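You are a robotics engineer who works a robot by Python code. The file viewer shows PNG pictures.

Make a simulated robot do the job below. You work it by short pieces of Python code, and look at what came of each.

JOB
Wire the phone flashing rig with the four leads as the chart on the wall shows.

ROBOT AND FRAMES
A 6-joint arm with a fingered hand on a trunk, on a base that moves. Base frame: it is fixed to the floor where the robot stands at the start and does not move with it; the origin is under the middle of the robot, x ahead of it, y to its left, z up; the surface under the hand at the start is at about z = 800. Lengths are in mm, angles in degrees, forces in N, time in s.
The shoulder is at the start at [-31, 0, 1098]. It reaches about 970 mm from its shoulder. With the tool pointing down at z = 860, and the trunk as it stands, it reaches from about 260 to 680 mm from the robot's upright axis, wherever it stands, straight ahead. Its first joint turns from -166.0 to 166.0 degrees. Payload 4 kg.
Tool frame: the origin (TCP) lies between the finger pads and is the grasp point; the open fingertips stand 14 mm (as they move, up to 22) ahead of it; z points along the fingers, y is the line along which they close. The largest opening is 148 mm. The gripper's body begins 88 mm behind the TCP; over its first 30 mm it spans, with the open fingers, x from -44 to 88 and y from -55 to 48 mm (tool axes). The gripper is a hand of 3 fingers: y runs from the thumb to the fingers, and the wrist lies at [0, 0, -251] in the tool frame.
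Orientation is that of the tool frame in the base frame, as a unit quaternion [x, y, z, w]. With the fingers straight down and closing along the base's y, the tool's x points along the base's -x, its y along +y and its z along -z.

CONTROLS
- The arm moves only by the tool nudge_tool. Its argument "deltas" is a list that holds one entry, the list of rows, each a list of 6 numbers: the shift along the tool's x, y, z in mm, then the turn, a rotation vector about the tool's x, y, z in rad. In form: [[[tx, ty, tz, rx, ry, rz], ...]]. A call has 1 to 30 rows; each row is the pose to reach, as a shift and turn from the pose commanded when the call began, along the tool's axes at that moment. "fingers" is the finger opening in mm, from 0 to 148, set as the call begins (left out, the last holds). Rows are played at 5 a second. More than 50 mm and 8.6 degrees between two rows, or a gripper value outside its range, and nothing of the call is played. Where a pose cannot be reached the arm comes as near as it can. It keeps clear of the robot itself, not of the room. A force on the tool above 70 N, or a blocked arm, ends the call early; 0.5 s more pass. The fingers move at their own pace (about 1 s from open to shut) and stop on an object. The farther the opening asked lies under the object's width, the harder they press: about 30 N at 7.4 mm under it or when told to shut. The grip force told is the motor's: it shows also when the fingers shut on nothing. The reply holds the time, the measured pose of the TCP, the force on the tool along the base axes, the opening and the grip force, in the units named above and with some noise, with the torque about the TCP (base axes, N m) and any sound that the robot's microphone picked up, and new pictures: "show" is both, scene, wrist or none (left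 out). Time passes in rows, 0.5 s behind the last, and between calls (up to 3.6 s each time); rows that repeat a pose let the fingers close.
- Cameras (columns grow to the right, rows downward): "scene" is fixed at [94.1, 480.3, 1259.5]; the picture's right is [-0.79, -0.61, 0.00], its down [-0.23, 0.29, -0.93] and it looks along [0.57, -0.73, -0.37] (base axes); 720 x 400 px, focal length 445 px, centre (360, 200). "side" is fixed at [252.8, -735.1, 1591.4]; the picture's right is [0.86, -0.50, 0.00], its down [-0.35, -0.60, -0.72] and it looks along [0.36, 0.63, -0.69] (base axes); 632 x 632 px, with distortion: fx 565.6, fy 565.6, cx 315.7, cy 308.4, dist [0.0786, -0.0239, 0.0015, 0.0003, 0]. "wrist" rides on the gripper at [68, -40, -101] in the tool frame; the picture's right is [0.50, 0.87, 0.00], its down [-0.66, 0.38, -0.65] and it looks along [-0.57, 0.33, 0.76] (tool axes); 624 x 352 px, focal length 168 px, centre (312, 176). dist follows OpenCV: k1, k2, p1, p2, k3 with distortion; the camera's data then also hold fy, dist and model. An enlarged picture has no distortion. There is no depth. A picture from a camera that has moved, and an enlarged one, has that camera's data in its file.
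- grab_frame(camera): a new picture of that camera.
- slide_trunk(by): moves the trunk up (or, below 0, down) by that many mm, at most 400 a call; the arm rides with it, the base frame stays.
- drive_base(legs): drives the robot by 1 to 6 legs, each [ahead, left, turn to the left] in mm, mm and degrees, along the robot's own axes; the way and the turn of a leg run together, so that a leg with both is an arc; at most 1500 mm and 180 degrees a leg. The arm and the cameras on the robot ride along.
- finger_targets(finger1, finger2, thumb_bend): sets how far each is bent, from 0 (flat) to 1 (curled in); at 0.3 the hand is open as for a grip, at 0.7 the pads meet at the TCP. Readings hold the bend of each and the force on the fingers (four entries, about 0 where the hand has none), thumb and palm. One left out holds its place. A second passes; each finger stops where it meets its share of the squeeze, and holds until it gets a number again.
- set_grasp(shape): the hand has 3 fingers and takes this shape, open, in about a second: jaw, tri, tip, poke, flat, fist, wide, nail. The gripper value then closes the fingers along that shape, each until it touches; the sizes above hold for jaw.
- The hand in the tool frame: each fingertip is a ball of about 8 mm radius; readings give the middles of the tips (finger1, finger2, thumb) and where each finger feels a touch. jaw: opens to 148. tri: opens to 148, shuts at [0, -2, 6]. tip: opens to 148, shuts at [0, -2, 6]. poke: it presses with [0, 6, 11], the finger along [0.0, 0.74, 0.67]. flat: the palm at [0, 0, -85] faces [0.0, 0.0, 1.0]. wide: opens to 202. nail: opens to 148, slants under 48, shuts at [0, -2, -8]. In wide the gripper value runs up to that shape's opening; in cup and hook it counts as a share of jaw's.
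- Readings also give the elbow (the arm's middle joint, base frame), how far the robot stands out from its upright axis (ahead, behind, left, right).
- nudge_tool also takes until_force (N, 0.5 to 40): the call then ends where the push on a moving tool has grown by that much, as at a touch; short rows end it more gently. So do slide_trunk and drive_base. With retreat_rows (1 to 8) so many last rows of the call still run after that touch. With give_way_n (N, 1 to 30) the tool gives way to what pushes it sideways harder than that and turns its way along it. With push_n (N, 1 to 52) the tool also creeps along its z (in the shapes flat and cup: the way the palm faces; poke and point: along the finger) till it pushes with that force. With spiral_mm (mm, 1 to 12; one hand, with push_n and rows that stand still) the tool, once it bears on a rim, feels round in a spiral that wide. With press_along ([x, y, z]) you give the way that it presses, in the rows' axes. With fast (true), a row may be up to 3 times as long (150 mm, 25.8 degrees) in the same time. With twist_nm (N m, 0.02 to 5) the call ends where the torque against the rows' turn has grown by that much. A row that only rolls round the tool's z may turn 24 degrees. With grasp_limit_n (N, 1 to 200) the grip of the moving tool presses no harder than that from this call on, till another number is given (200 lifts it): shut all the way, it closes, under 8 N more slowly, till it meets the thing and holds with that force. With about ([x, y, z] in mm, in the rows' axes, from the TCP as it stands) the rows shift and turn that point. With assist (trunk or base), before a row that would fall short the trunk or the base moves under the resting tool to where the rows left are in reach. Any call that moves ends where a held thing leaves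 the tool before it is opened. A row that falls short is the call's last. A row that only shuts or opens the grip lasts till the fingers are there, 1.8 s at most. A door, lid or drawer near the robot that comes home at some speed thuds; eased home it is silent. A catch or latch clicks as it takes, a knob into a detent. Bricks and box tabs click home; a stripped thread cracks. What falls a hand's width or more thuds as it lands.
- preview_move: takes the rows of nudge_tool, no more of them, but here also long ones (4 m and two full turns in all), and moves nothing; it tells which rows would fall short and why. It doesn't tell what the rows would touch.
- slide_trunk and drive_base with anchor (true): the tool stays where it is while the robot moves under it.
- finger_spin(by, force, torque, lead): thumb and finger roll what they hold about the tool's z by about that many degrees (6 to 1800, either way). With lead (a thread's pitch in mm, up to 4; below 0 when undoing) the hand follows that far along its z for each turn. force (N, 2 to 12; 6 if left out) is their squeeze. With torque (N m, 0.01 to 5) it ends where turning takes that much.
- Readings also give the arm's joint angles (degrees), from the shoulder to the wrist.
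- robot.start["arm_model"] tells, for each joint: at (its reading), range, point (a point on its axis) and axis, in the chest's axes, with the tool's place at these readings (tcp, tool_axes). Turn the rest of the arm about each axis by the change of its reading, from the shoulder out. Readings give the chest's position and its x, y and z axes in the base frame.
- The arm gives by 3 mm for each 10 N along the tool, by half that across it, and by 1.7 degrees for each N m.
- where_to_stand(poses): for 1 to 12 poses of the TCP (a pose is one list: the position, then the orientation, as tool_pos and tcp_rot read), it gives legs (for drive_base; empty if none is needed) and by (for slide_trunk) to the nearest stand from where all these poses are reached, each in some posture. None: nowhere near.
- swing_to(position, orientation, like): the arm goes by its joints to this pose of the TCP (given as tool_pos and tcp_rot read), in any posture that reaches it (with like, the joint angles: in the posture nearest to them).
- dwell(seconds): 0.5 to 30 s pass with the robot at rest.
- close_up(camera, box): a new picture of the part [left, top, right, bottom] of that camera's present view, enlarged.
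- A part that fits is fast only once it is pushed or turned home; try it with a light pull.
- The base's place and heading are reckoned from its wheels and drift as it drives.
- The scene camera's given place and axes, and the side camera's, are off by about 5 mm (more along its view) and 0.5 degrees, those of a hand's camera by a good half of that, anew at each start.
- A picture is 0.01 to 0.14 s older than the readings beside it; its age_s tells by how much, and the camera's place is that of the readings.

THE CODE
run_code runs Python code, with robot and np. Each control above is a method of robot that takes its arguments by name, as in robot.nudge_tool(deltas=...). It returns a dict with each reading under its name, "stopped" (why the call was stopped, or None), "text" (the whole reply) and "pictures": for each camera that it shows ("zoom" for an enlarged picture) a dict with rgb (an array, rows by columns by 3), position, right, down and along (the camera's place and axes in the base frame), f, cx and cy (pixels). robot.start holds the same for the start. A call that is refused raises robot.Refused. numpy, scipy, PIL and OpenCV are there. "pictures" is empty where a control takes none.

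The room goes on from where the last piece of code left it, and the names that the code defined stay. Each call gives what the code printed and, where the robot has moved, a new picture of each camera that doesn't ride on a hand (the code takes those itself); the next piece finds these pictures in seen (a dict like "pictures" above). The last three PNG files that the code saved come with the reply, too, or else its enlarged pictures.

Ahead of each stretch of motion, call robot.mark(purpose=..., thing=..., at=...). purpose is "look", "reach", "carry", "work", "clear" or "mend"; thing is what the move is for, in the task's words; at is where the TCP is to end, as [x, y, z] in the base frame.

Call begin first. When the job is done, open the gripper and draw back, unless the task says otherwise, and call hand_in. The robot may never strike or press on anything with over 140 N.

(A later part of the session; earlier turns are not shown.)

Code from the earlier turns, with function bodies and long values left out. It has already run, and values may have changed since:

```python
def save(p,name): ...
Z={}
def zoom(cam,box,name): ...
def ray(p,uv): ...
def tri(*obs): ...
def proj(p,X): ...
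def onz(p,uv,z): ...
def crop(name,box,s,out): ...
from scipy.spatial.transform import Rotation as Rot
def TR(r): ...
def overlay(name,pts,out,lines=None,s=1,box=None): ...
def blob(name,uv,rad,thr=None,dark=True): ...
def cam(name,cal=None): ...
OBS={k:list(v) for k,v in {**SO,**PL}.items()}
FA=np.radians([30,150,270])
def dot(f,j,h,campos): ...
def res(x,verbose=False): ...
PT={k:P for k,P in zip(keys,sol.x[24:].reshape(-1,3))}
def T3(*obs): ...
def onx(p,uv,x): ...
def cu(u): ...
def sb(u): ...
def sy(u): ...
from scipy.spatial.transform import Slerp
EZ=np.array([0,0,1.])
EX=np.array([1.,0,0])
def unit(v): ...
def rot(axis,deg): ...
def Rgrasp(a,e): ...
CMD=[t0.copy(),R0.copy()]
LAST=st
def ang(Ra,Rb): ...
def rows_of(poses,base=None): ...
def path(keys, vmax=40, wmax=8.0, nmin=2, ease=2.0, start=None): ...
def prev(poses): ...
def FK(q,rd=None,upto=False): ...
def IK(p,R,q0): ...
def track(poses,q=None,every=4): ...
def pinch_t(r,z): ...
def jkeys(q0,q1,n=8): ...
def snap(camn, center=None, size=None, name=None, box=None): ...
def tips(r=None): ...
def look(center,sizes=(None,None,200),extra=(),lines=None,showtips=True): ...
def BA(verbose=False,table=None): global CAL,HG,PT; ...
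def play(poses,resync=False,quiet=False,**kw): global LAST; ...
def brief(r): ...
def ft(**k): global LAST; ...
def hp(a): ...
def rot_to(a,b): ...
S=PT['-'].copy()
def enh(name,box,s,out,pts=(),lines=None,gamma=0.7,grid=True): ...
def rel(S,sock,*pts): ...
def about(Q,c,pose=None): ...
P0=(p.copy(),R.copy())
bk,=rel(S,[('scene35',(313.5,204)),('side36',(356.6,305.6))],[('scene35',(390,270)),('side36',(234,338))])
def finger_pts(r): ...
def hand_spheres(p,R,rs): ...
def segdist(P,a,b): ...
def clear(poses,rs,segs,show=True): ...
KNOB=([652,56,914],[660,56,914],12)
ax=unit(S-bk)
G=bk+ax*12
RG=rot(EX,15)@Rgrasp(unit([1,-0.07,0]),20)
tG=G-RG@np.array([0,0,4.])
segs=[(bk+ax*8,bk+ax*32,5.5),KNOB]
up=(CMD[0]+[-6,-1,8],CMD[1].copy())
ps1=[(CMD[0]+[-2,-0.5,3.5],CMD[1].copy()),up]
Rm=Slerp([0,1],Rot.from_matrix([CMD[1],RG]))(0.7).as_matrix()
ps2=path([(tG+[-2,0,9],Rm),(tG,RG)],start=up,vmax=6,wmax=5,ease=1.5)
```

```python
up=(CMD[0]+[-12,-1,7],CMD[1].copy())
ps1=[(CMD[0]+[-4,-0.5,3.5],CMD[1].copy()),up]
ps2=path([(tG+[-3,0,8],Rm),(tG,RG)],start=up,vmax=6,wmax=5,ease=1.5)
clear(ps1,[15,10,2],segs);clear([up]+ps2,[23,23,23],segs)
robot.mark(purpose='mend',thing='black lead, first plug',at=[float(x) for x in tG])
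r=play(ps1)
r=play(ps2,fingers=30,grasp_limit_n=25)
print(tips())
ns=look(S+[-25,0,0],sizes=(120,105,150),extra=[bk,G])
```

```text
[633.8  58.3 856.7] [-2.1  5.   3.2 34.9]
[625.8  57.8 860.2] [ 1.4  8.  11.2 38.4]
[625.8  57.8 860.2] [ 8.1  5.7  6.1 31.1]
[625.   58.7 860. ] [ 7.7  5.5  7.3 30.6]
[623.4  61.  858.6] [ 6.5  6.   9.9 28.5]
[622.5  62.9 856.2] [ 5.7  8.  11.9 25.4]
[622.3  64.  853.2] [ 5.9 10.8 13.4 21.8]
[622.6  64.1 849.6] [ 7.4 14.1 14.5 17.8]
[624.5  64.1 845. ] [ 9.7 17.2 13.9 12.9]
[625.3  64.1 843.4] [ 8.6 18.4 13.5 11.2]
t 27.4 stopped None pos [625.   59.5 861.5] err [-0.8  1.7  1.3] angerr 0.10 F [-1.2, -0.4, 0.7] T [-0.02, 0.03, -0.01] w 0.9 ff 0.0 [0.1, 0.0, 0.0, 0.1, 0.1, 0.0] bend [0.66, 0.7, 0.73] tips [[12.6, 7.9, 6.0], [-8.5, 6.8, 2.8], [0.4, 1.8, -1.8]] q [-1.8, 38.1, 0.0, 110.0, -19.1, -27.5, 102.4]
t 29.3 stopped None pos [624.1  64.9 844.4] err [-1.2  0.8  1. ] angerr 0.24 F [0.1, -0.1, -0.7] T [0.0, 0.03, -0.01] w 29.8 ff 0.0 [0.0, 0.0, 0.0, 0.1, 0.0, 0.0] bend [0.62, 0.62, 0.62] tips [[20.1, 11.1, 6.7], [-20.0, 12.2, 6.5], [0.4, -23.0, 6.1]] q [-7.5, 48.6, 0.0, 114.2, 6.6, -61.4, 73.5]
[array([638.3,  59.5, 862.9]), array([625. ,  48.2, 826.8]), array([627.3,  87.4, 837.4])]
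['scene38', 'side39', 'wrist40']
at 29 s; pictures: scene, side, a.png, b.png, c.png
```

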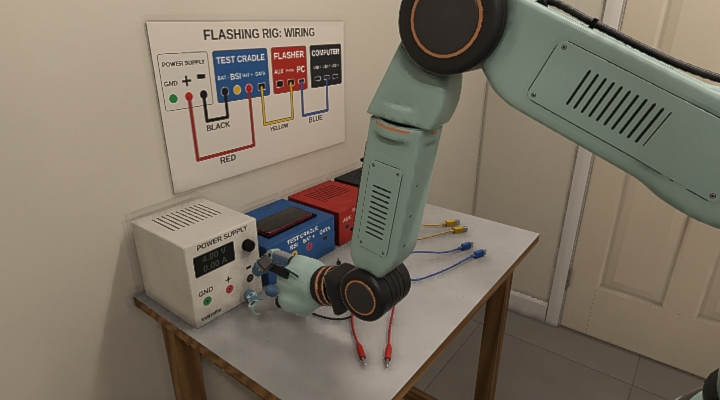

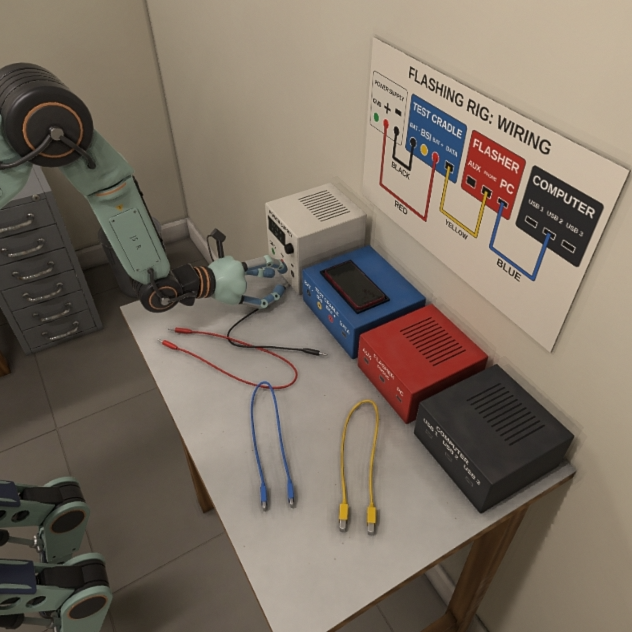

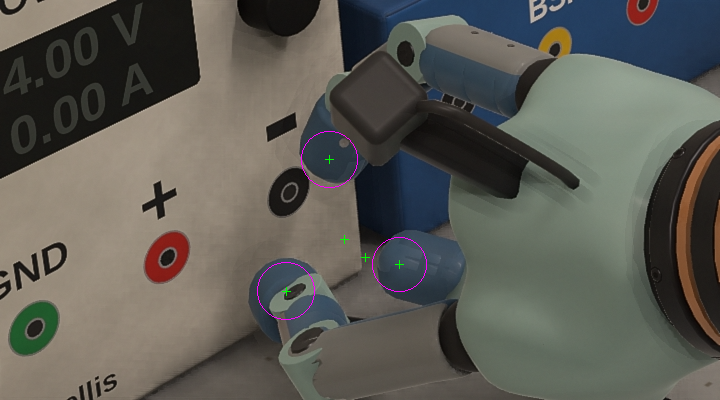

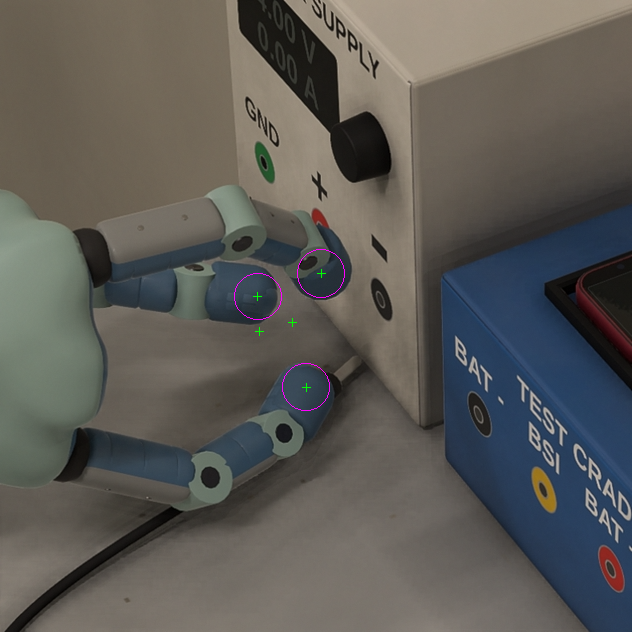

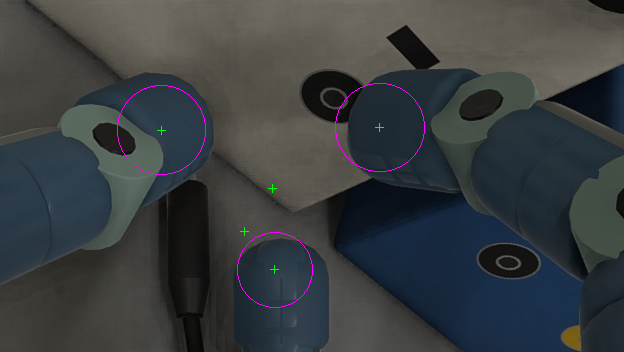

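```python
c=np.array([635,62,806.])
ns=[snap('scene',c,120),snap('side',c,105),snap('wrist',c,130)];print(ns)
enh(ns[0],(200,80,520,330),3,'a.png');enh(ns[1],(180,200,430,420),4,'b.png');enh(ns[2],(150,0,480,352),3,'c.png')
```

```text
['scene41', 'side42', 'wrist43']
at 29 s; pictures: a.png, b.png, c.png
```

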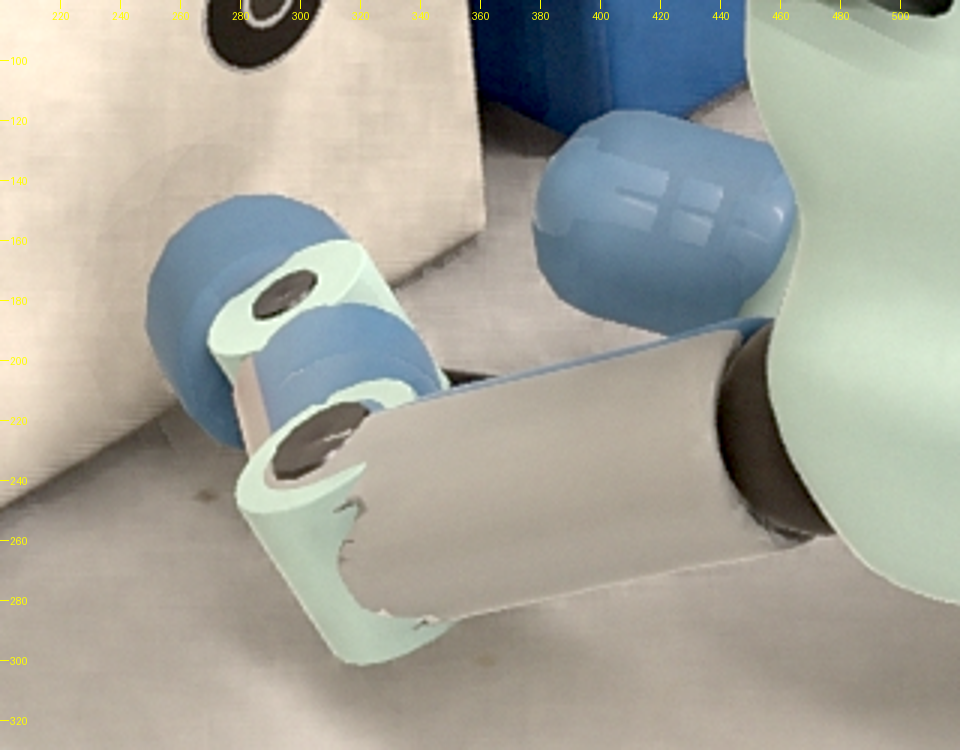

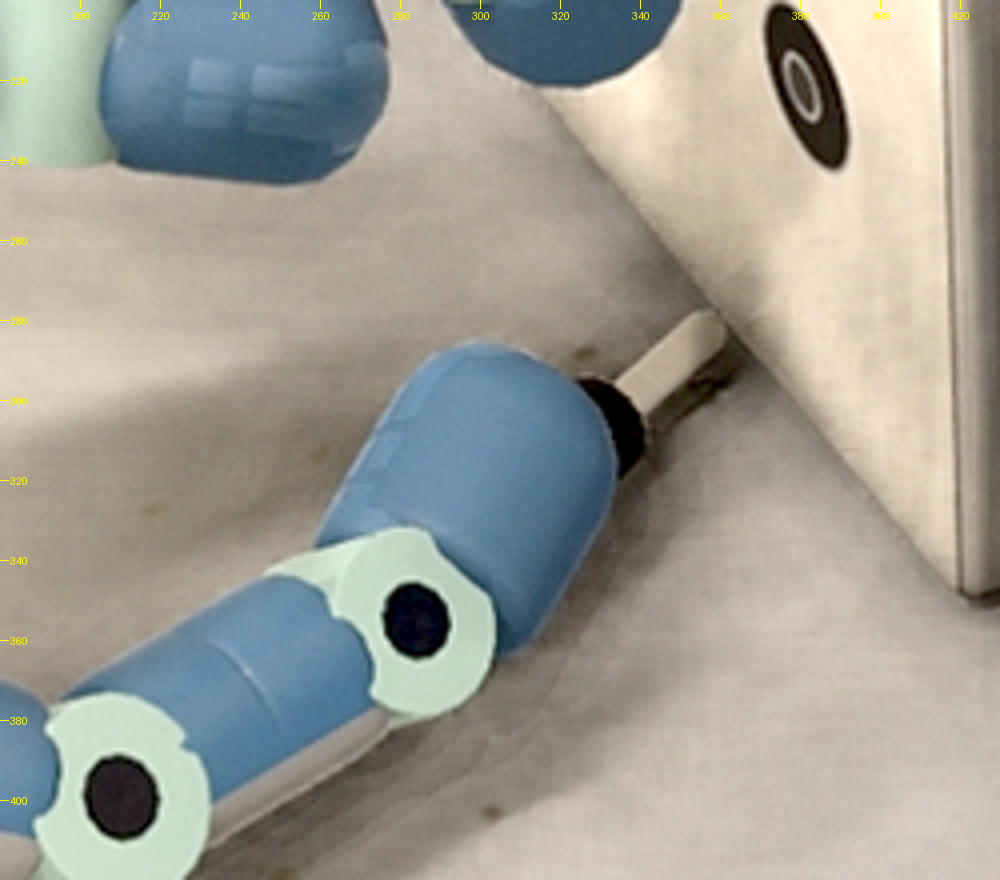

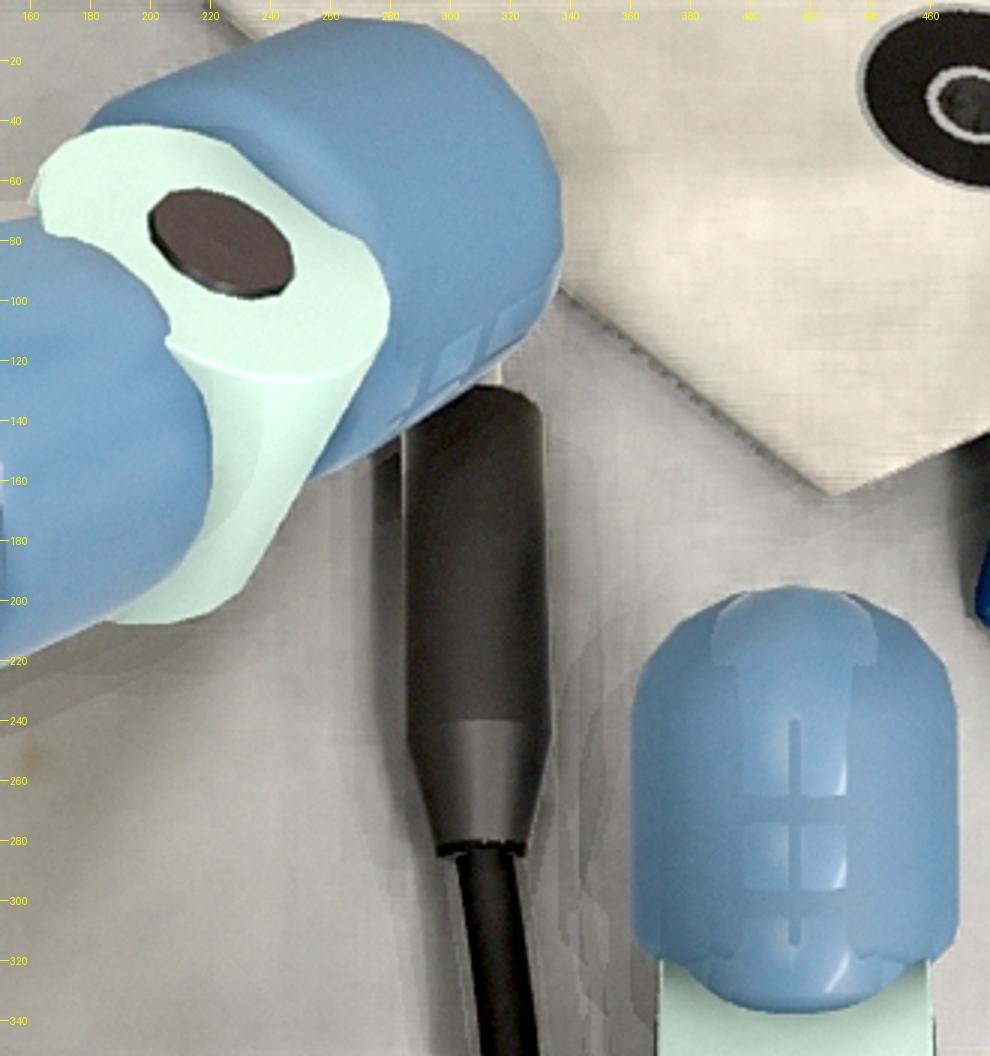

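```python
OBS['-']+= [('wrist34',(353,116.5)),('wrist40',(334.5,98)),('wrist43',(473,34.5))]
OBS['BAT-']+=[('wrist40',(508.5,262))]
OBS['+']+=[('wrist33',(169,6))]
BA(True)
for k in ['+','-','BAT-','BAT+','DATA','PHONE','PC','USB2','blkA_tip','blkB_tip']: print(k,PT[k])
zA=PT['blkA_back'][2]
for z in (805,806):
    tp=onz(cam('side42'),(359,280),z);fr=onz(cam('side42'),(336,301),z)
    b=onz(cam('wrist43'),(310.5,286),z);j=onz(cam('wrist43'),(309.5,246),z);f2=onz(cam('wrist43'),(308.5,137),z)
    print(z,tp,fr,'|',f2,j,b,hp(f2-b),hp(tp-b),np.linalg.norm(tp-b),np.linalg.norm(f2-j),np.linalg.norm(j-b),'dia',np.linalg.norm(onz(cam('wrist43'),(285,220),z)-onz(cam('wrist43'),(333,220),z)))
```

```text
+ wrist33 [-3.1 -2.4]
- wrist34 [-0.6 -2.1]
- wrist43 [2.1 0.6]
redA_back c_red [0.4 2.1]
redB_back c_red [-0.2  2.2]
redB_back w0_c [-2.7 -0.3]
blkA_back c_sock2 [-1.8 -0.8]
blkA_back wrist3 [-0.9  1.8]
yelA_back w0_a [-0.7  2.2]
yelB_back w0_a [-0.1  1.5]
bluA_back c_usb [1.6 0.8]
bluB_back c_usb [ 1.9 -0.7]
hand c_tips 1 0 [-0.1  0.5]
hand c_tips 1 1 [-0.7  0.6]
hand c_tips 0 0 [ 0.  -0.5]
hand c_tips 0 1 [ 0.1 -0.5]
hand s_tips 0 0 [-0.   0.3]
hand s_tips 0 1 [-1.  -0.1]
hand s_tips 1 0 [0.1 0.7]
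hand s_tips 1 1 [ 0.3 -0. ]
hand w0_f1 0 0 [0.7 1. ]
hand w0_f1 0 1 [3.8 0.2]
hand w0_f2 2 1 [6.2 1.2]
hand wrist3 0 0 [-0.7  1.3]
hand wrist3 0 1 [-1.6 -1.1]
hand side2 0 0 [ 0.2 -0.6]
hand side2 0 1 [ 0.2 -0.8]
hand side2 1 0 [ 0.  -0.5]
hand side2 1 1 [-0.3 -0.3]
hand scene1 0 0 [-1.  -0.2]
[[1.02, -4.89, -3.58, 0.01, 0.34, 0.08], [-2.26, -0.96, -2.2, -0.06, 0.18, 0.07], [0.23, -2.06, -0.6, -0.17, -0.28, 0.12]] [9.1 8.5] [[[ 66.2 -47.1]
  [ 77.9 -15.4]]

 [[ 50.9 -42. ]
  [ 38.3 -10.7]]] 22.005870534613184
+ [660.6 101.6 842.8]
- [660.5  58.  842.8]
BAT- [660.3  -9.6 842.7]
BAT+ [659.8 -93.4 842.7]
DATA [ 659.5 -141.2  842.7]
PHONE [ 659.1 -261.9  842.7]
PC [ 658.9 -309.5  842.7]
USB2 [ 658.3 -433.3  842.8]
blkA_tip [638.8 -92.8 805.7]
blkB_tip [ 628.6 -131.1  805.5]
805 [659.   73.7 805. ] [646.8  67.9 805. ] | [645.3  65.3 805. ] [623.6  55.7 805. ] [616.2  52.3 805. ] [24.2  0. ] [26.6  0. ] 47.83248539498749 23.73143291567006 8.152608003493643 dia 11.845825911164493
806 [658.5  72.7 806. ] [646.3  66.9 806. ] | [644.6  65.8 806. ] [623.   56.2 806. ] [615.7  52.8 806. ] [24.2  0. ] [24.9 -0. ] 47.16987738431565 23.547964574723018 8.089579973534013 dia 11.754245515037898
at 29 s; pictures: none, as the robot has not moved
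```

```python
def hdg(h): return np.array([np.cos(np.radians(h)),np.sin(np.radians(h)),0])
def banana_pose(front,h,e=30,back=22.5,r=18):
    a=hdg(h);P=np.array(front,float)-a*back;P[2]=809.2
    R=rot(a,2)@Rgrasp(a,e)
    return P-R@pinch_t(r,6),R,P
tO,RA,PA=banana_pose([645.2,66.5,0],25)
print(tO,PA)
robot.mark(purpose='mend',thing='black lead, first plug',at=[float(x) for x in tO])
ps=path([(tO+[0,0,13],RA),(tO+[0,0,6],RA)],vmax=7,wmax=7,ease=1.5)
clear(ps,[18]*3,[KNOB]);track(ps)
r=play(ps,fingers=20,grasp_limit_n=30)
print(tips())
ns=look(PA,sizes=(120,105,150))
```

```text
[624.3  56.4 820. ] [624.8  57.  809.2]
[625.2  63.3 843.3] [21.1 15.  14.3]
[624.9  61.1 842.7] [20.3 14.6 15.1]
[624.7  59.2 841.3] [19.9 14.3 15.4]
[624.5  57.7 839.2] [19.9 14.2 15.1]
[624.4  56.8 836.6] [19.8 14.1 14.2]
[624.3  56.4 833.5] [19.9 14.2 12.8]
[624.3  56.4 828.1] [22.2 14.3  7.7]
[624.3  56.4 826. ] [23.3 14.3  5.6]
0 [625.2  63.3 843.3] [ -6.6  48.6   0.  114.1   4.1 -60.8  73.3] 0.0
4 [624.4  56.8 836.6] [  2.8  46.7   0.  111.  -27.8 -50.5  72.4] 0.0
7 [624.3  56.4 826. ] [  4.7  47.6   0.  108.1 -37.5 -47.6  73.7] 0.0
t 31.2 stopped None pos [624.2  56.  826.4] err [-0.1 -0.4  0.4] angerr 0.18 F [-0.2, 0.1, 0.6] T [0.0, -0.03, 0.01] w 20.4 ff 0.1 [0.0, 0.0, 0.0, 0.0, 0.0, 0.0] bend [0.65, 0.64, 0.65] tips [[16.5, 9.3, 6.0], [-16.2, 9.9, 5.7], [0.4, -17.4, 6.9]] q [4.7, 47.4, 0.0, 108.3, -37.4, -47.5, 73.6]
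[array([637.6,  62. , 839.8]), array([631.5,  41.4, 815.2]), array([619.2,  70.9, 816.2])]
['scene44', 'side45', 'wrist46']
at 31 s; pictures: scene, side, a.png, b.png, c.png
```

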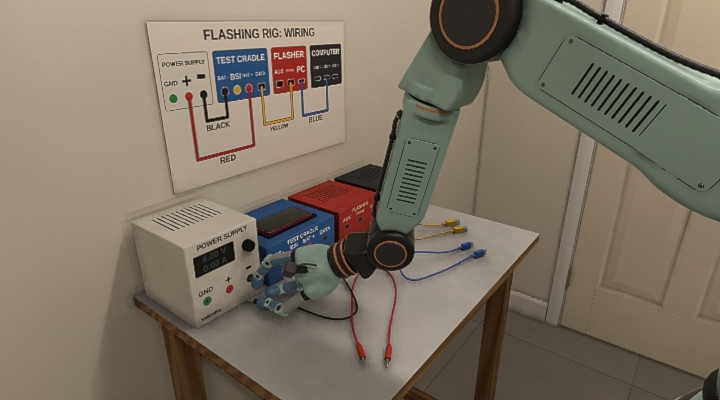

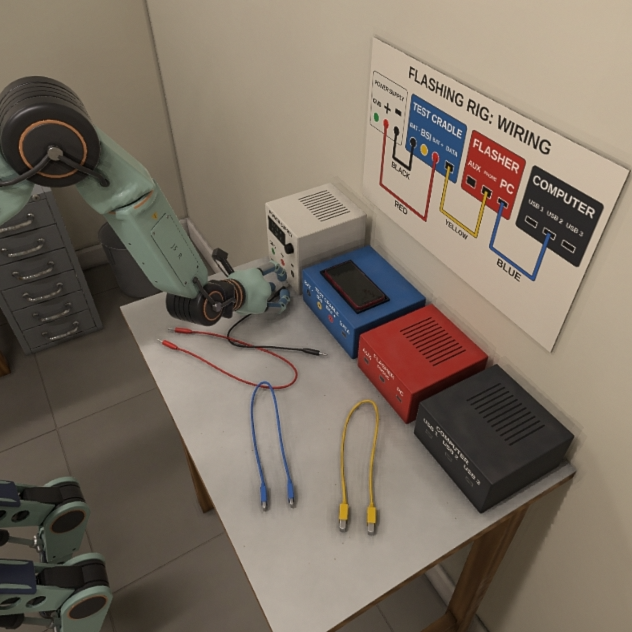

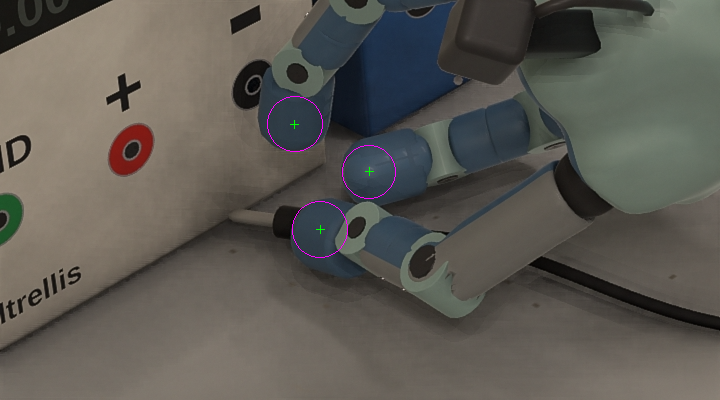

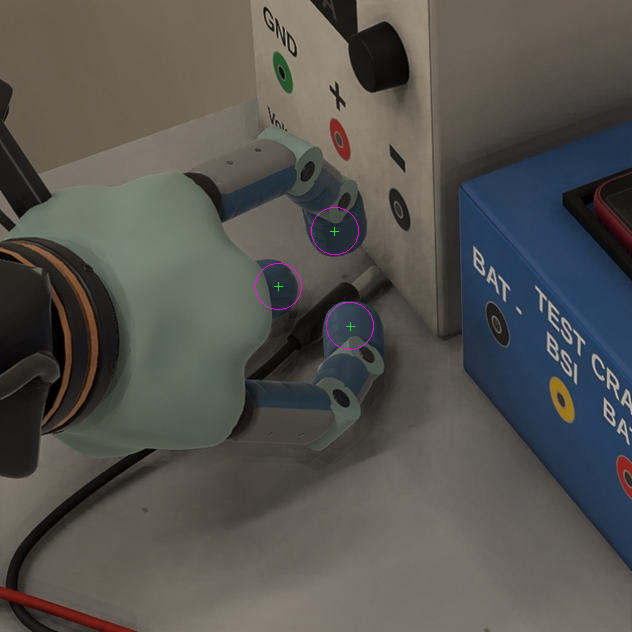

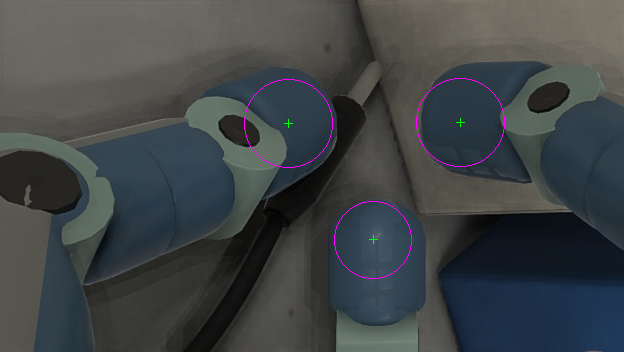

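```python
r=play([(tO+[0,0.3,z],RA) for z in (3,0.5,-1.5,-3,-4)],until_force=14)
print(tips())
r=ft(finger1=0.67,finger2=0.8,thumb_bend=0.8)
ns=look(PA,sizes=(120,105,150),showtips=False)
```

```text
t 32.6 stopped None pos [623.4  56.9 818.4] err [-0.9  0.2  2.4] angerr 0.28 F [-0.1, 0.1, 4.1] T [-0.06, 0.0, 0.0] w 20.8 ff 0.0 [0.1, 2.7, 0.0, 0.0, 1.7, 0.0] bend [0.65, 0.65, 0.64] tips [[16.5, 9.3, 6.0], [-14.3, 9.7, 5.4], [-0.2, -16.9, 6.6]] q [4.6, 48.5, 0.0, 107.8, -36.7, -48.1, 72.9]
  extra {'touch': [None, [-34.7, 15.3, -3.2], [-4.8, -18.4, 15.3]]}
[array([636.8,  62.9, 831.8]), array([630.7,  43.4, 808.7]), array([618.4,  71. , 808.1])]
t 33.5 stopped None pos [623.2  57.  816.7] err [-1.1  0.3  0.7] angerr 0.15 F [0.5, 0.4, 1.1] T [0.01, 0.0, -0.01] w 1.4 ff 0.0 [0.0, 0.0, 0.0, 0.0, 0.0, 0.0] bend [0.67, 0.72, 0.71] tips [[12.2, 7.2, 6.0], [-2.9, 6.2, 0.9], [0.4, -2.9, 2.2]] q [4.6, 48.7, 0.0, 107.8, -36.8, -48.1, 73.0]
  extra {'mean force': [-0.08, -0.04, 2.12]}
[array([634.5,  61.8, 826. ]), array([627. ,  51.3, 816.5]), array([623.3,  60.1, 814.7])]
['scene47', 'side48', 'wrist49']
at 34 s; pictures: scene, side, a.png, b.png, c.png
```

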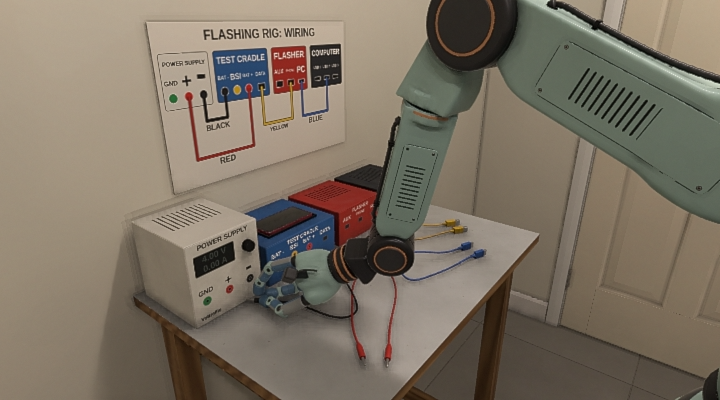

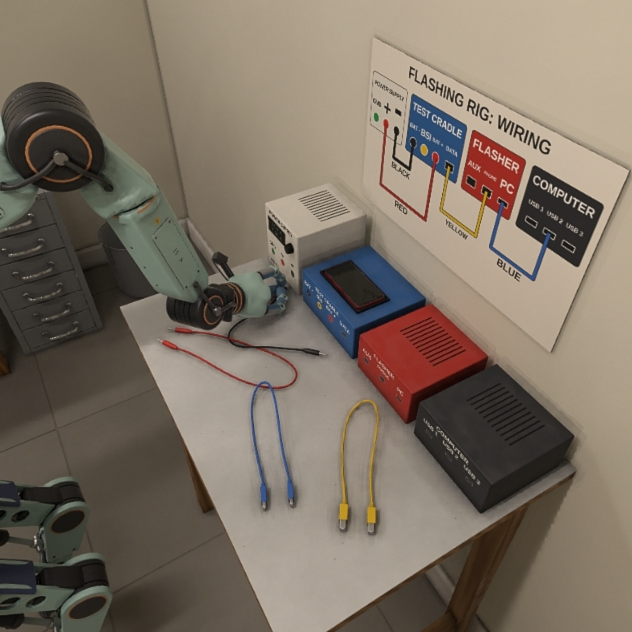

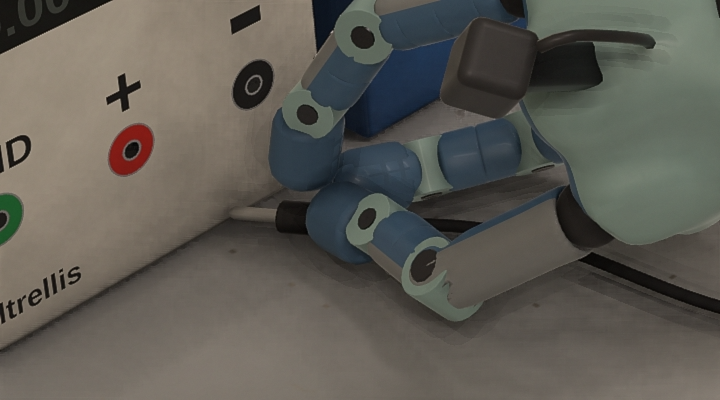

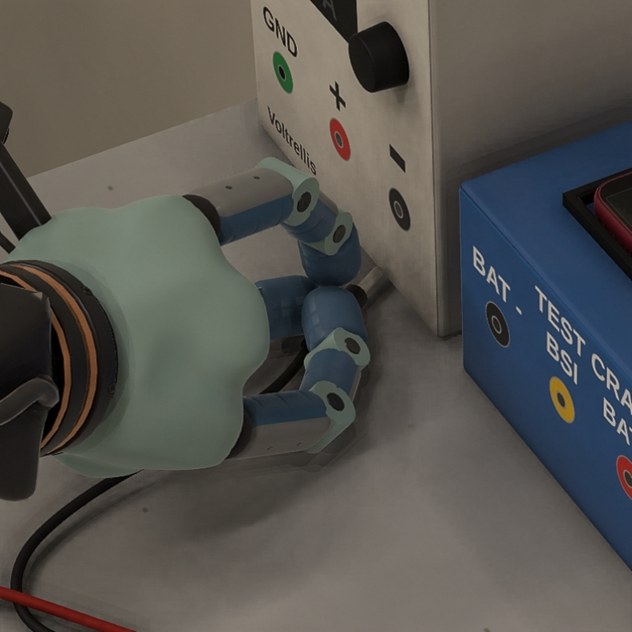

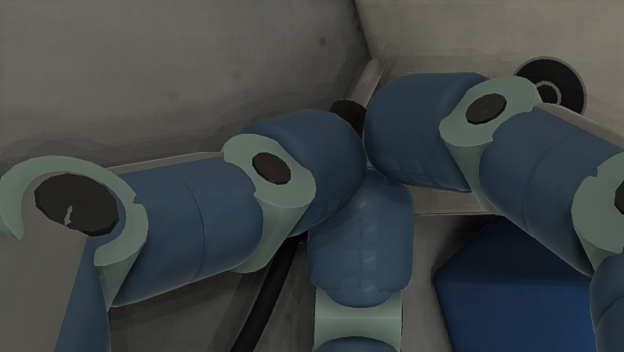

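```python
ns=[snap('scene',[570,185,800],160),snap('side',[520,185,800],130),snap('wrist',None)];print(ns)
for n,o in zip(ns,'abc'): overlay(cam(n),[[x,185,800.2] for x in (450,500,550,600,650)],o+'.png',s=2)
```

```text
['scene50', 'side51', 'wrist52']
at 34 s; pictures: a.png, b.png, c.png
```

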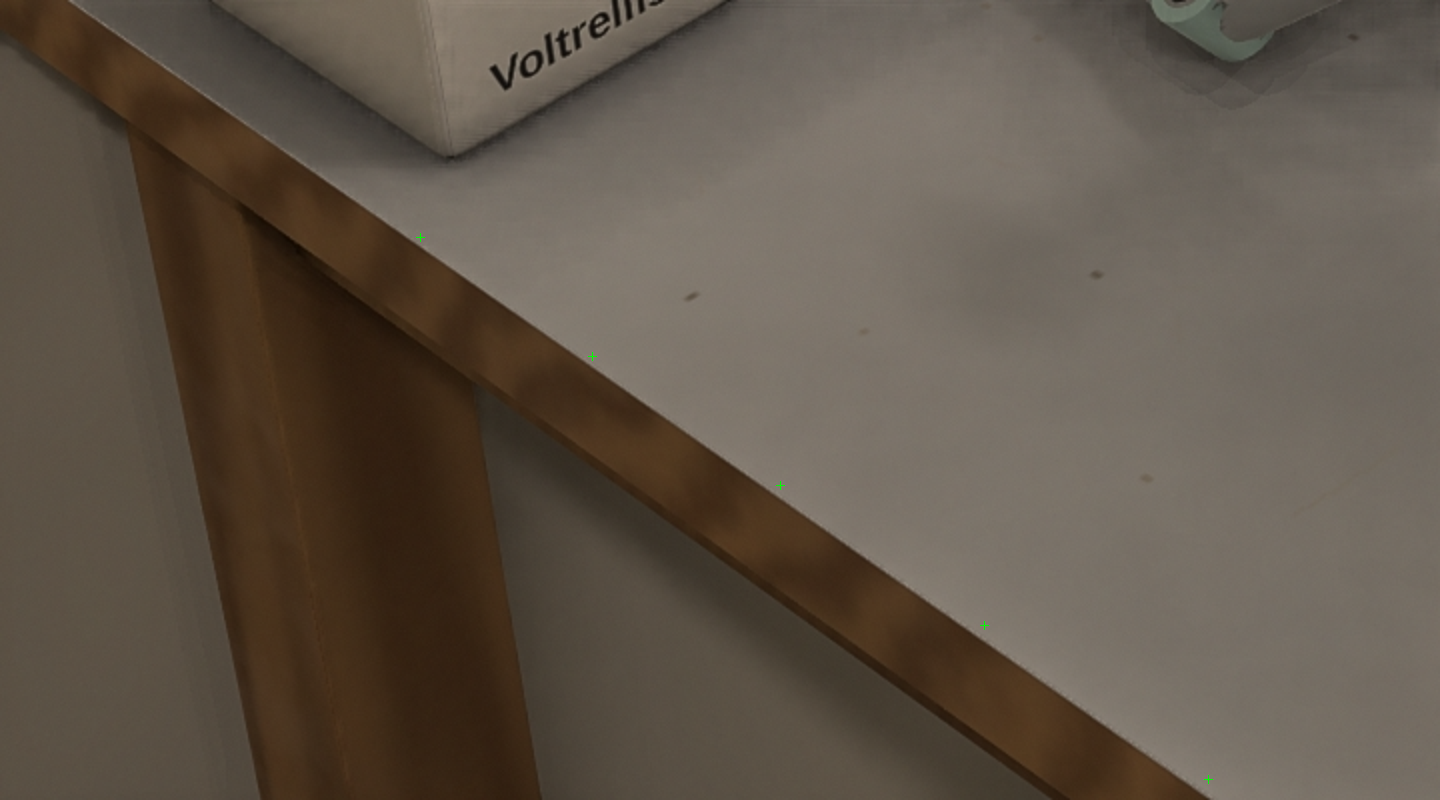

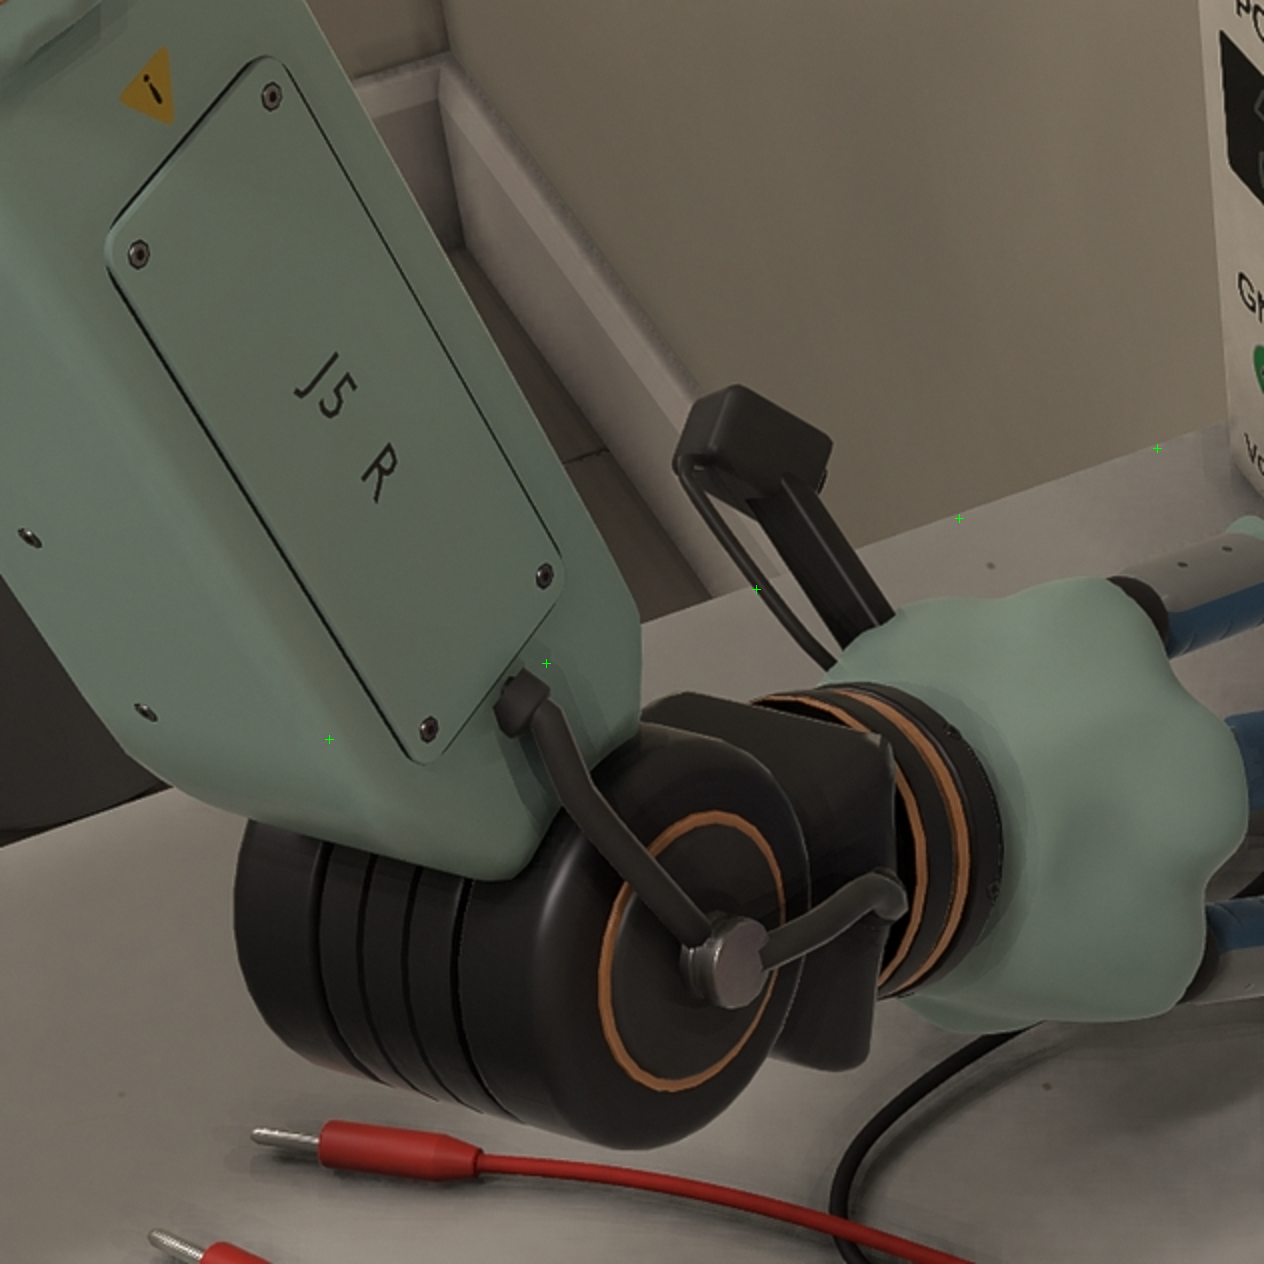

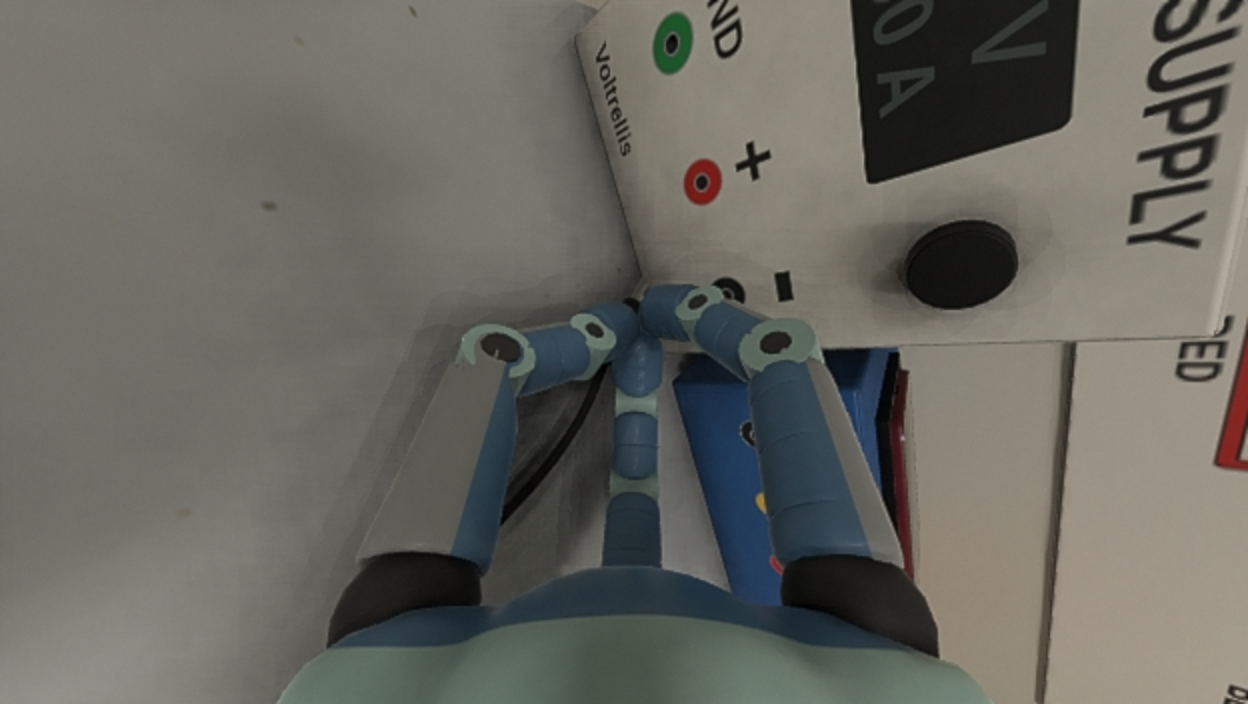

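```python
def plane(n,u1,u2):
    p=cam(n);o,d1=ray(p,u1);_,d2=ray(p,u2);nn=unit(np.cross(d1,d2));return nn,nn@o
def edgepts(n,ua,ub,hw=5):
    g=Z[n]['rgb'].astype(float);out=[]
    for s in np.linspace(0,1,25):
        x=int(ua[0]+(ub[0]-ua[0])*s);y=int(ua[1]+(ub[1]-ua[1])*s)
        c=g[y-hw:y+hw+1,x].sum(1);d=np.abs(np.diff(c));k=d.argmax();w=d[max(k-1,0):k+2];kk=(np.arange(max(k-1,0),max(k-1,0)+len(w))*w).sum()/w.sum()
        out.append((x+.5,y-hw+kk+1))
    out=np.array(out);c=np.polyfit(out[:,0],out[:,1],1);return (ua[0],np.polyval(c,ua[0])),(ub[0],np.polyval(c,ub[0]))
e1=edgepts('scene50',(200,115),(560,366));e2=edgepts('side51',(440,270),(595,216))
n1,d1=plane('scene50',*e1);n2,d2=plane('side51',*e2)
for x in (550,580,610):
    print(x,np.linalg.solve([n1[1:],n2[1:]],[d1-n1[0]*x,d2-n2[0]*x]))
print([onz(cam('scene50'),u,800.2) for u in e1],[onz(cam('side51'),u,800.2) for u in e2])
print(T3(('scene47',(229,214)),('side48',(379,268)),('wrist49',(376,61))),T3(('scene44',(229,216)),('side45',(379,268)),('wrist46',(377,62))))
print(T3(('side45',(292,343)),('wrist46',(274,218))))
```

```text
550 [186.9 800.1]
580 [186.7 800.2]
610 [186.6 800.2]
[array([654.1, 186.4, 800.2]), array([466.6, 187.4, 800.2])] [array([581. , 186.7, 800.2]), array([659.1, 186.6, 800.2])]
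(array([659.3,  72.7, 805.7]), [0.17661876477583596, 0.10375306357524786, 0.253411483418578]) (array([659.3,  72.9, 805.4]), [0.44894836160832996, 0.08539139295777869, 0.41760376145432504])
(array([615.5,  53.4, 806. ]), [0.7507649129659054, 0.7507649129657039])
at 34 s; pictures: none, as the robot has not moved
```

```python
fA=np.array([659.3,72.8,0])-hdg(24)*15
tO,RA,PA=banana_pose(fA,24,e=35,back=20.5)
print(tO,PA,CMD[0])
robot.mark(purpose='mend',thing='black lead, first plug',at=[float(x) for x in tO])
Rm=Slerp([0,1],Rot.from_matrix([CMD[1],RA]))(0.6).as_matrix()
r=play([(tO+[0,0,0],Rm),(tO+[0,0,-1],RA),(tO+[0,0,-3],RA),(tO+[0,0,-4.6],RA)],fingers=20,grasp_limit_n=6)
print(tips())
r=ft(finger1=0.66,finger2=0.8,thumb_bend=0.8)
print(np.linalg.norm(tips()[1]-tips()[2]))
ns=look(PA,sizes=(120,105,150),showtips=False)
```

```text
[627.2  58.1 820. ] [626.9  58.4 809.2] [624.3  56.7 816. ]
t 34.9 stopped None pos [625.7  59.7 817.7] err [-1.5  1.6  2.3] angerr 0.31 F [0.3, 0.5, 6.6] T [0.09, -0.02, -0.02] w 20.1 ff 0.0 [0.0, 2.1, 0.0, 0.0, 4.9, 0.0] bend [0.64, 0.65, 0.65] tips [[15.6, 9.1, 5.8], [-13.5, 9.4, 4.7], [0.0, -16.9, 4.8]] q [3.5, 46.7, 0.0, 106.4, -38.7, -40.4, 76.7]
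  extra {'touch': [None, [-21.2, 9.7, 11.7], [-5.4, -18.4, 15.2]]}
[array([639.7,  65.4, 829.2]), array([631.6,  46.4, 808.7]), array([618.7,  73. , 808.6])]
t 36.2 stopped None pos [625.8  57.9 816.8] err [-1.4 -0.2  1.4] angerr 0.38 F [0.3, -0.8, 2.5] T [0.04, 0.01, 0.05] w 8.9 ff 1.5 [0.1, 0.6, 0.0, 0.0, 2.2, 0.1] bend [0.66, 0.67, 0.67] tips [[13.1, 8.7, 5.6], [-12.5, 8.2, 3.0], [-0.2, -12.4, 5.7]] q [3.5, 46.8, 0.0, 106.5, -38.7, -40.3, 76.6]
  extra {'mean force': [-0.19, -0.19, 2.94], 'touch': [None, [-16.0, 4.5, 7.2], [-5.1, -11.8, 12.8]]}
[array([638.7,  62.3, 826.4]), array([629.9,  45.4, 809.1]), array([622.2,  68.3, 808.7])]
24.14415043028023
['scene53', 'side54', 'wrist55']
at 36 s; pictures: scene, side, a.png, b.png, c.png
```

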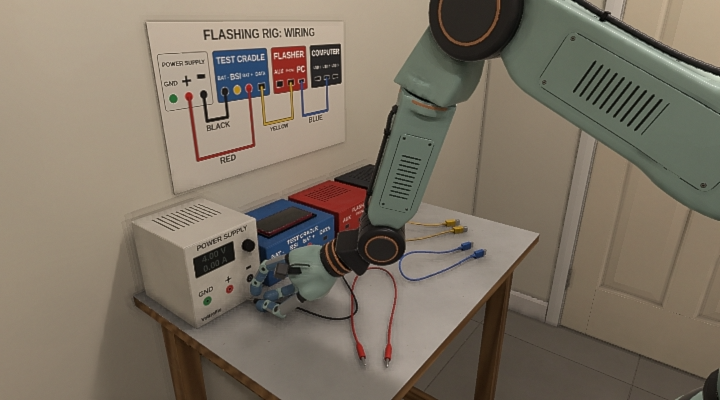

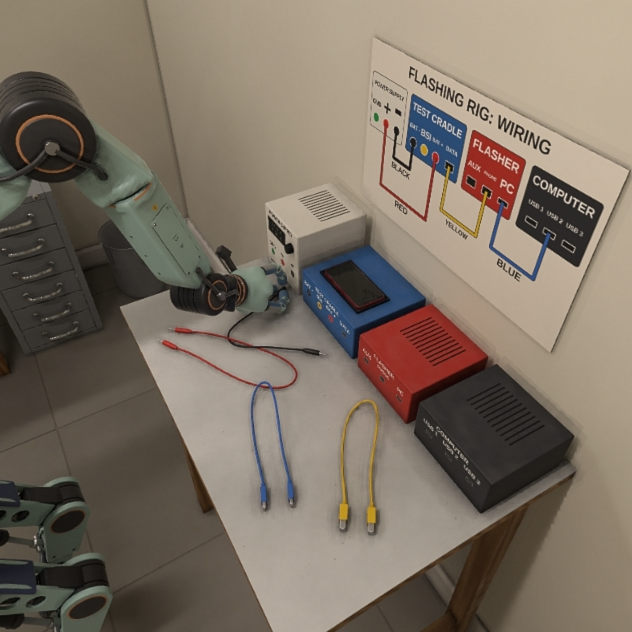

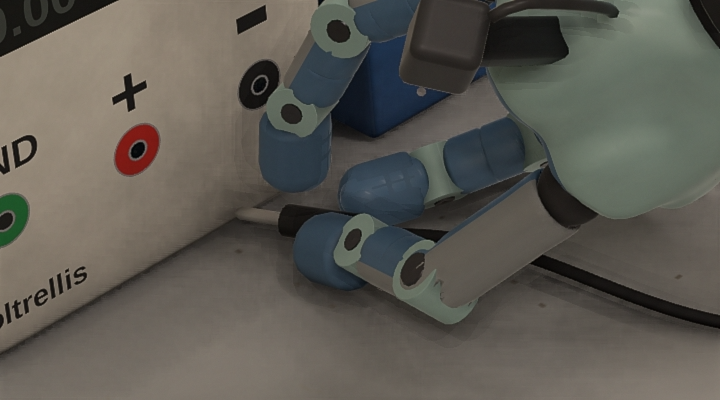

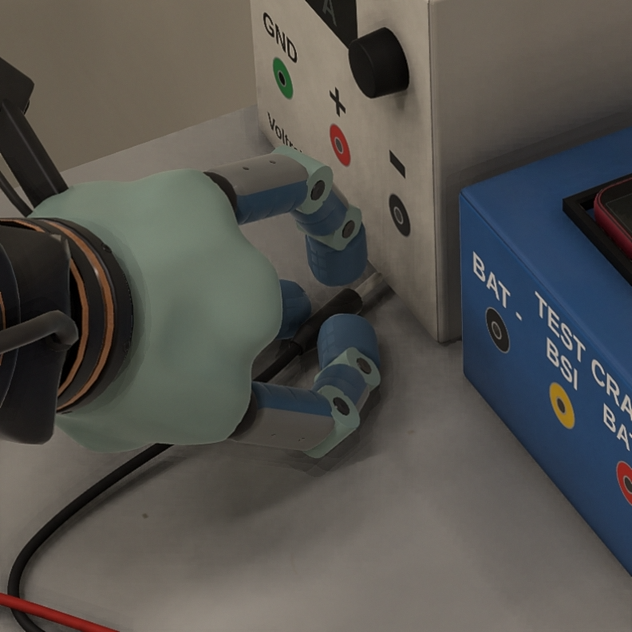

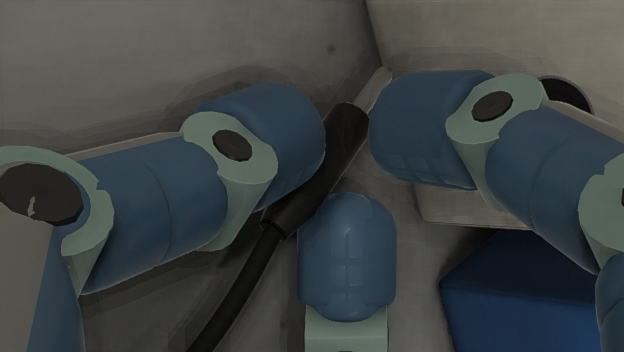

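```python
r=play([(CMD[0]+[0,0,-0.5],RA)],grasp_limit_n=8.5)
r=ft(finger2=0.8,thumb_bend=0.8)
print(np.linalg.norm(tips()[1]-tips()[2]))
ns=look(PA,sizes=(120,105,150),showtips=False)
```

```text
t 36.9 stopped None pos [624.9  57.6 815.9] err [-2.3 -0.5  1. ] angerr 0.38 F [-0.6, 1.2, 2.1] T [0.02, -0.02, 0.03] w 7.4 ff 3.3 [0.0, 2.7, 0.0, 0.0, 4.4, 0.1] bend [0.66, 0.68, 0.68] tips [[13.2, 6.4, 6.7], [-10.3, 7.5, 3.4], [0.6, -10.0, 5.5]] q [3.6, 46.9, 0.0, 106.4, -38.8, -40.4, 76.6]
  extra {'touch': [None, [-9.0, 2.4, 4.9], [-4.5, -7.7, 9.2]]}
t 37.8 stopped None pos [626.4  57.7 815.3] err [-0.8 -0.4  0.4] angerr 0.22 F [-0.5, -0.3, 0.8] T [0.01, 0.0, -0.01] w 4.6 ff 5.5 [0.0, 5.6, 0.1, 0.0, 5.3, 0.0] bend [0.66, 0.68, 0.68] tips [[13.2, 6.4, 6.7], [-9.6, 9.4, 3.7], [-0.4, -7.2, 3.3]] q [3.6, 47.0, 0.0, 106.3, -38.7, -40.3, 76.6]
  extra {'mean force': [-0.45, 0.34, 1.33], 'touch': [None, [-9.0, 3.5, 5.1], [-3.8, -3.0, 4.6]]}
[array([638.8,  64.1, 823.4]), array([632.5,  46.4, 809.8]), array([624.2,  63.5, 810.4])]
18.983150423467666
['scene56', 'side57', 'wrist58']
at 38 s; pictures: scene, side, a.png, b.png, c.png
```

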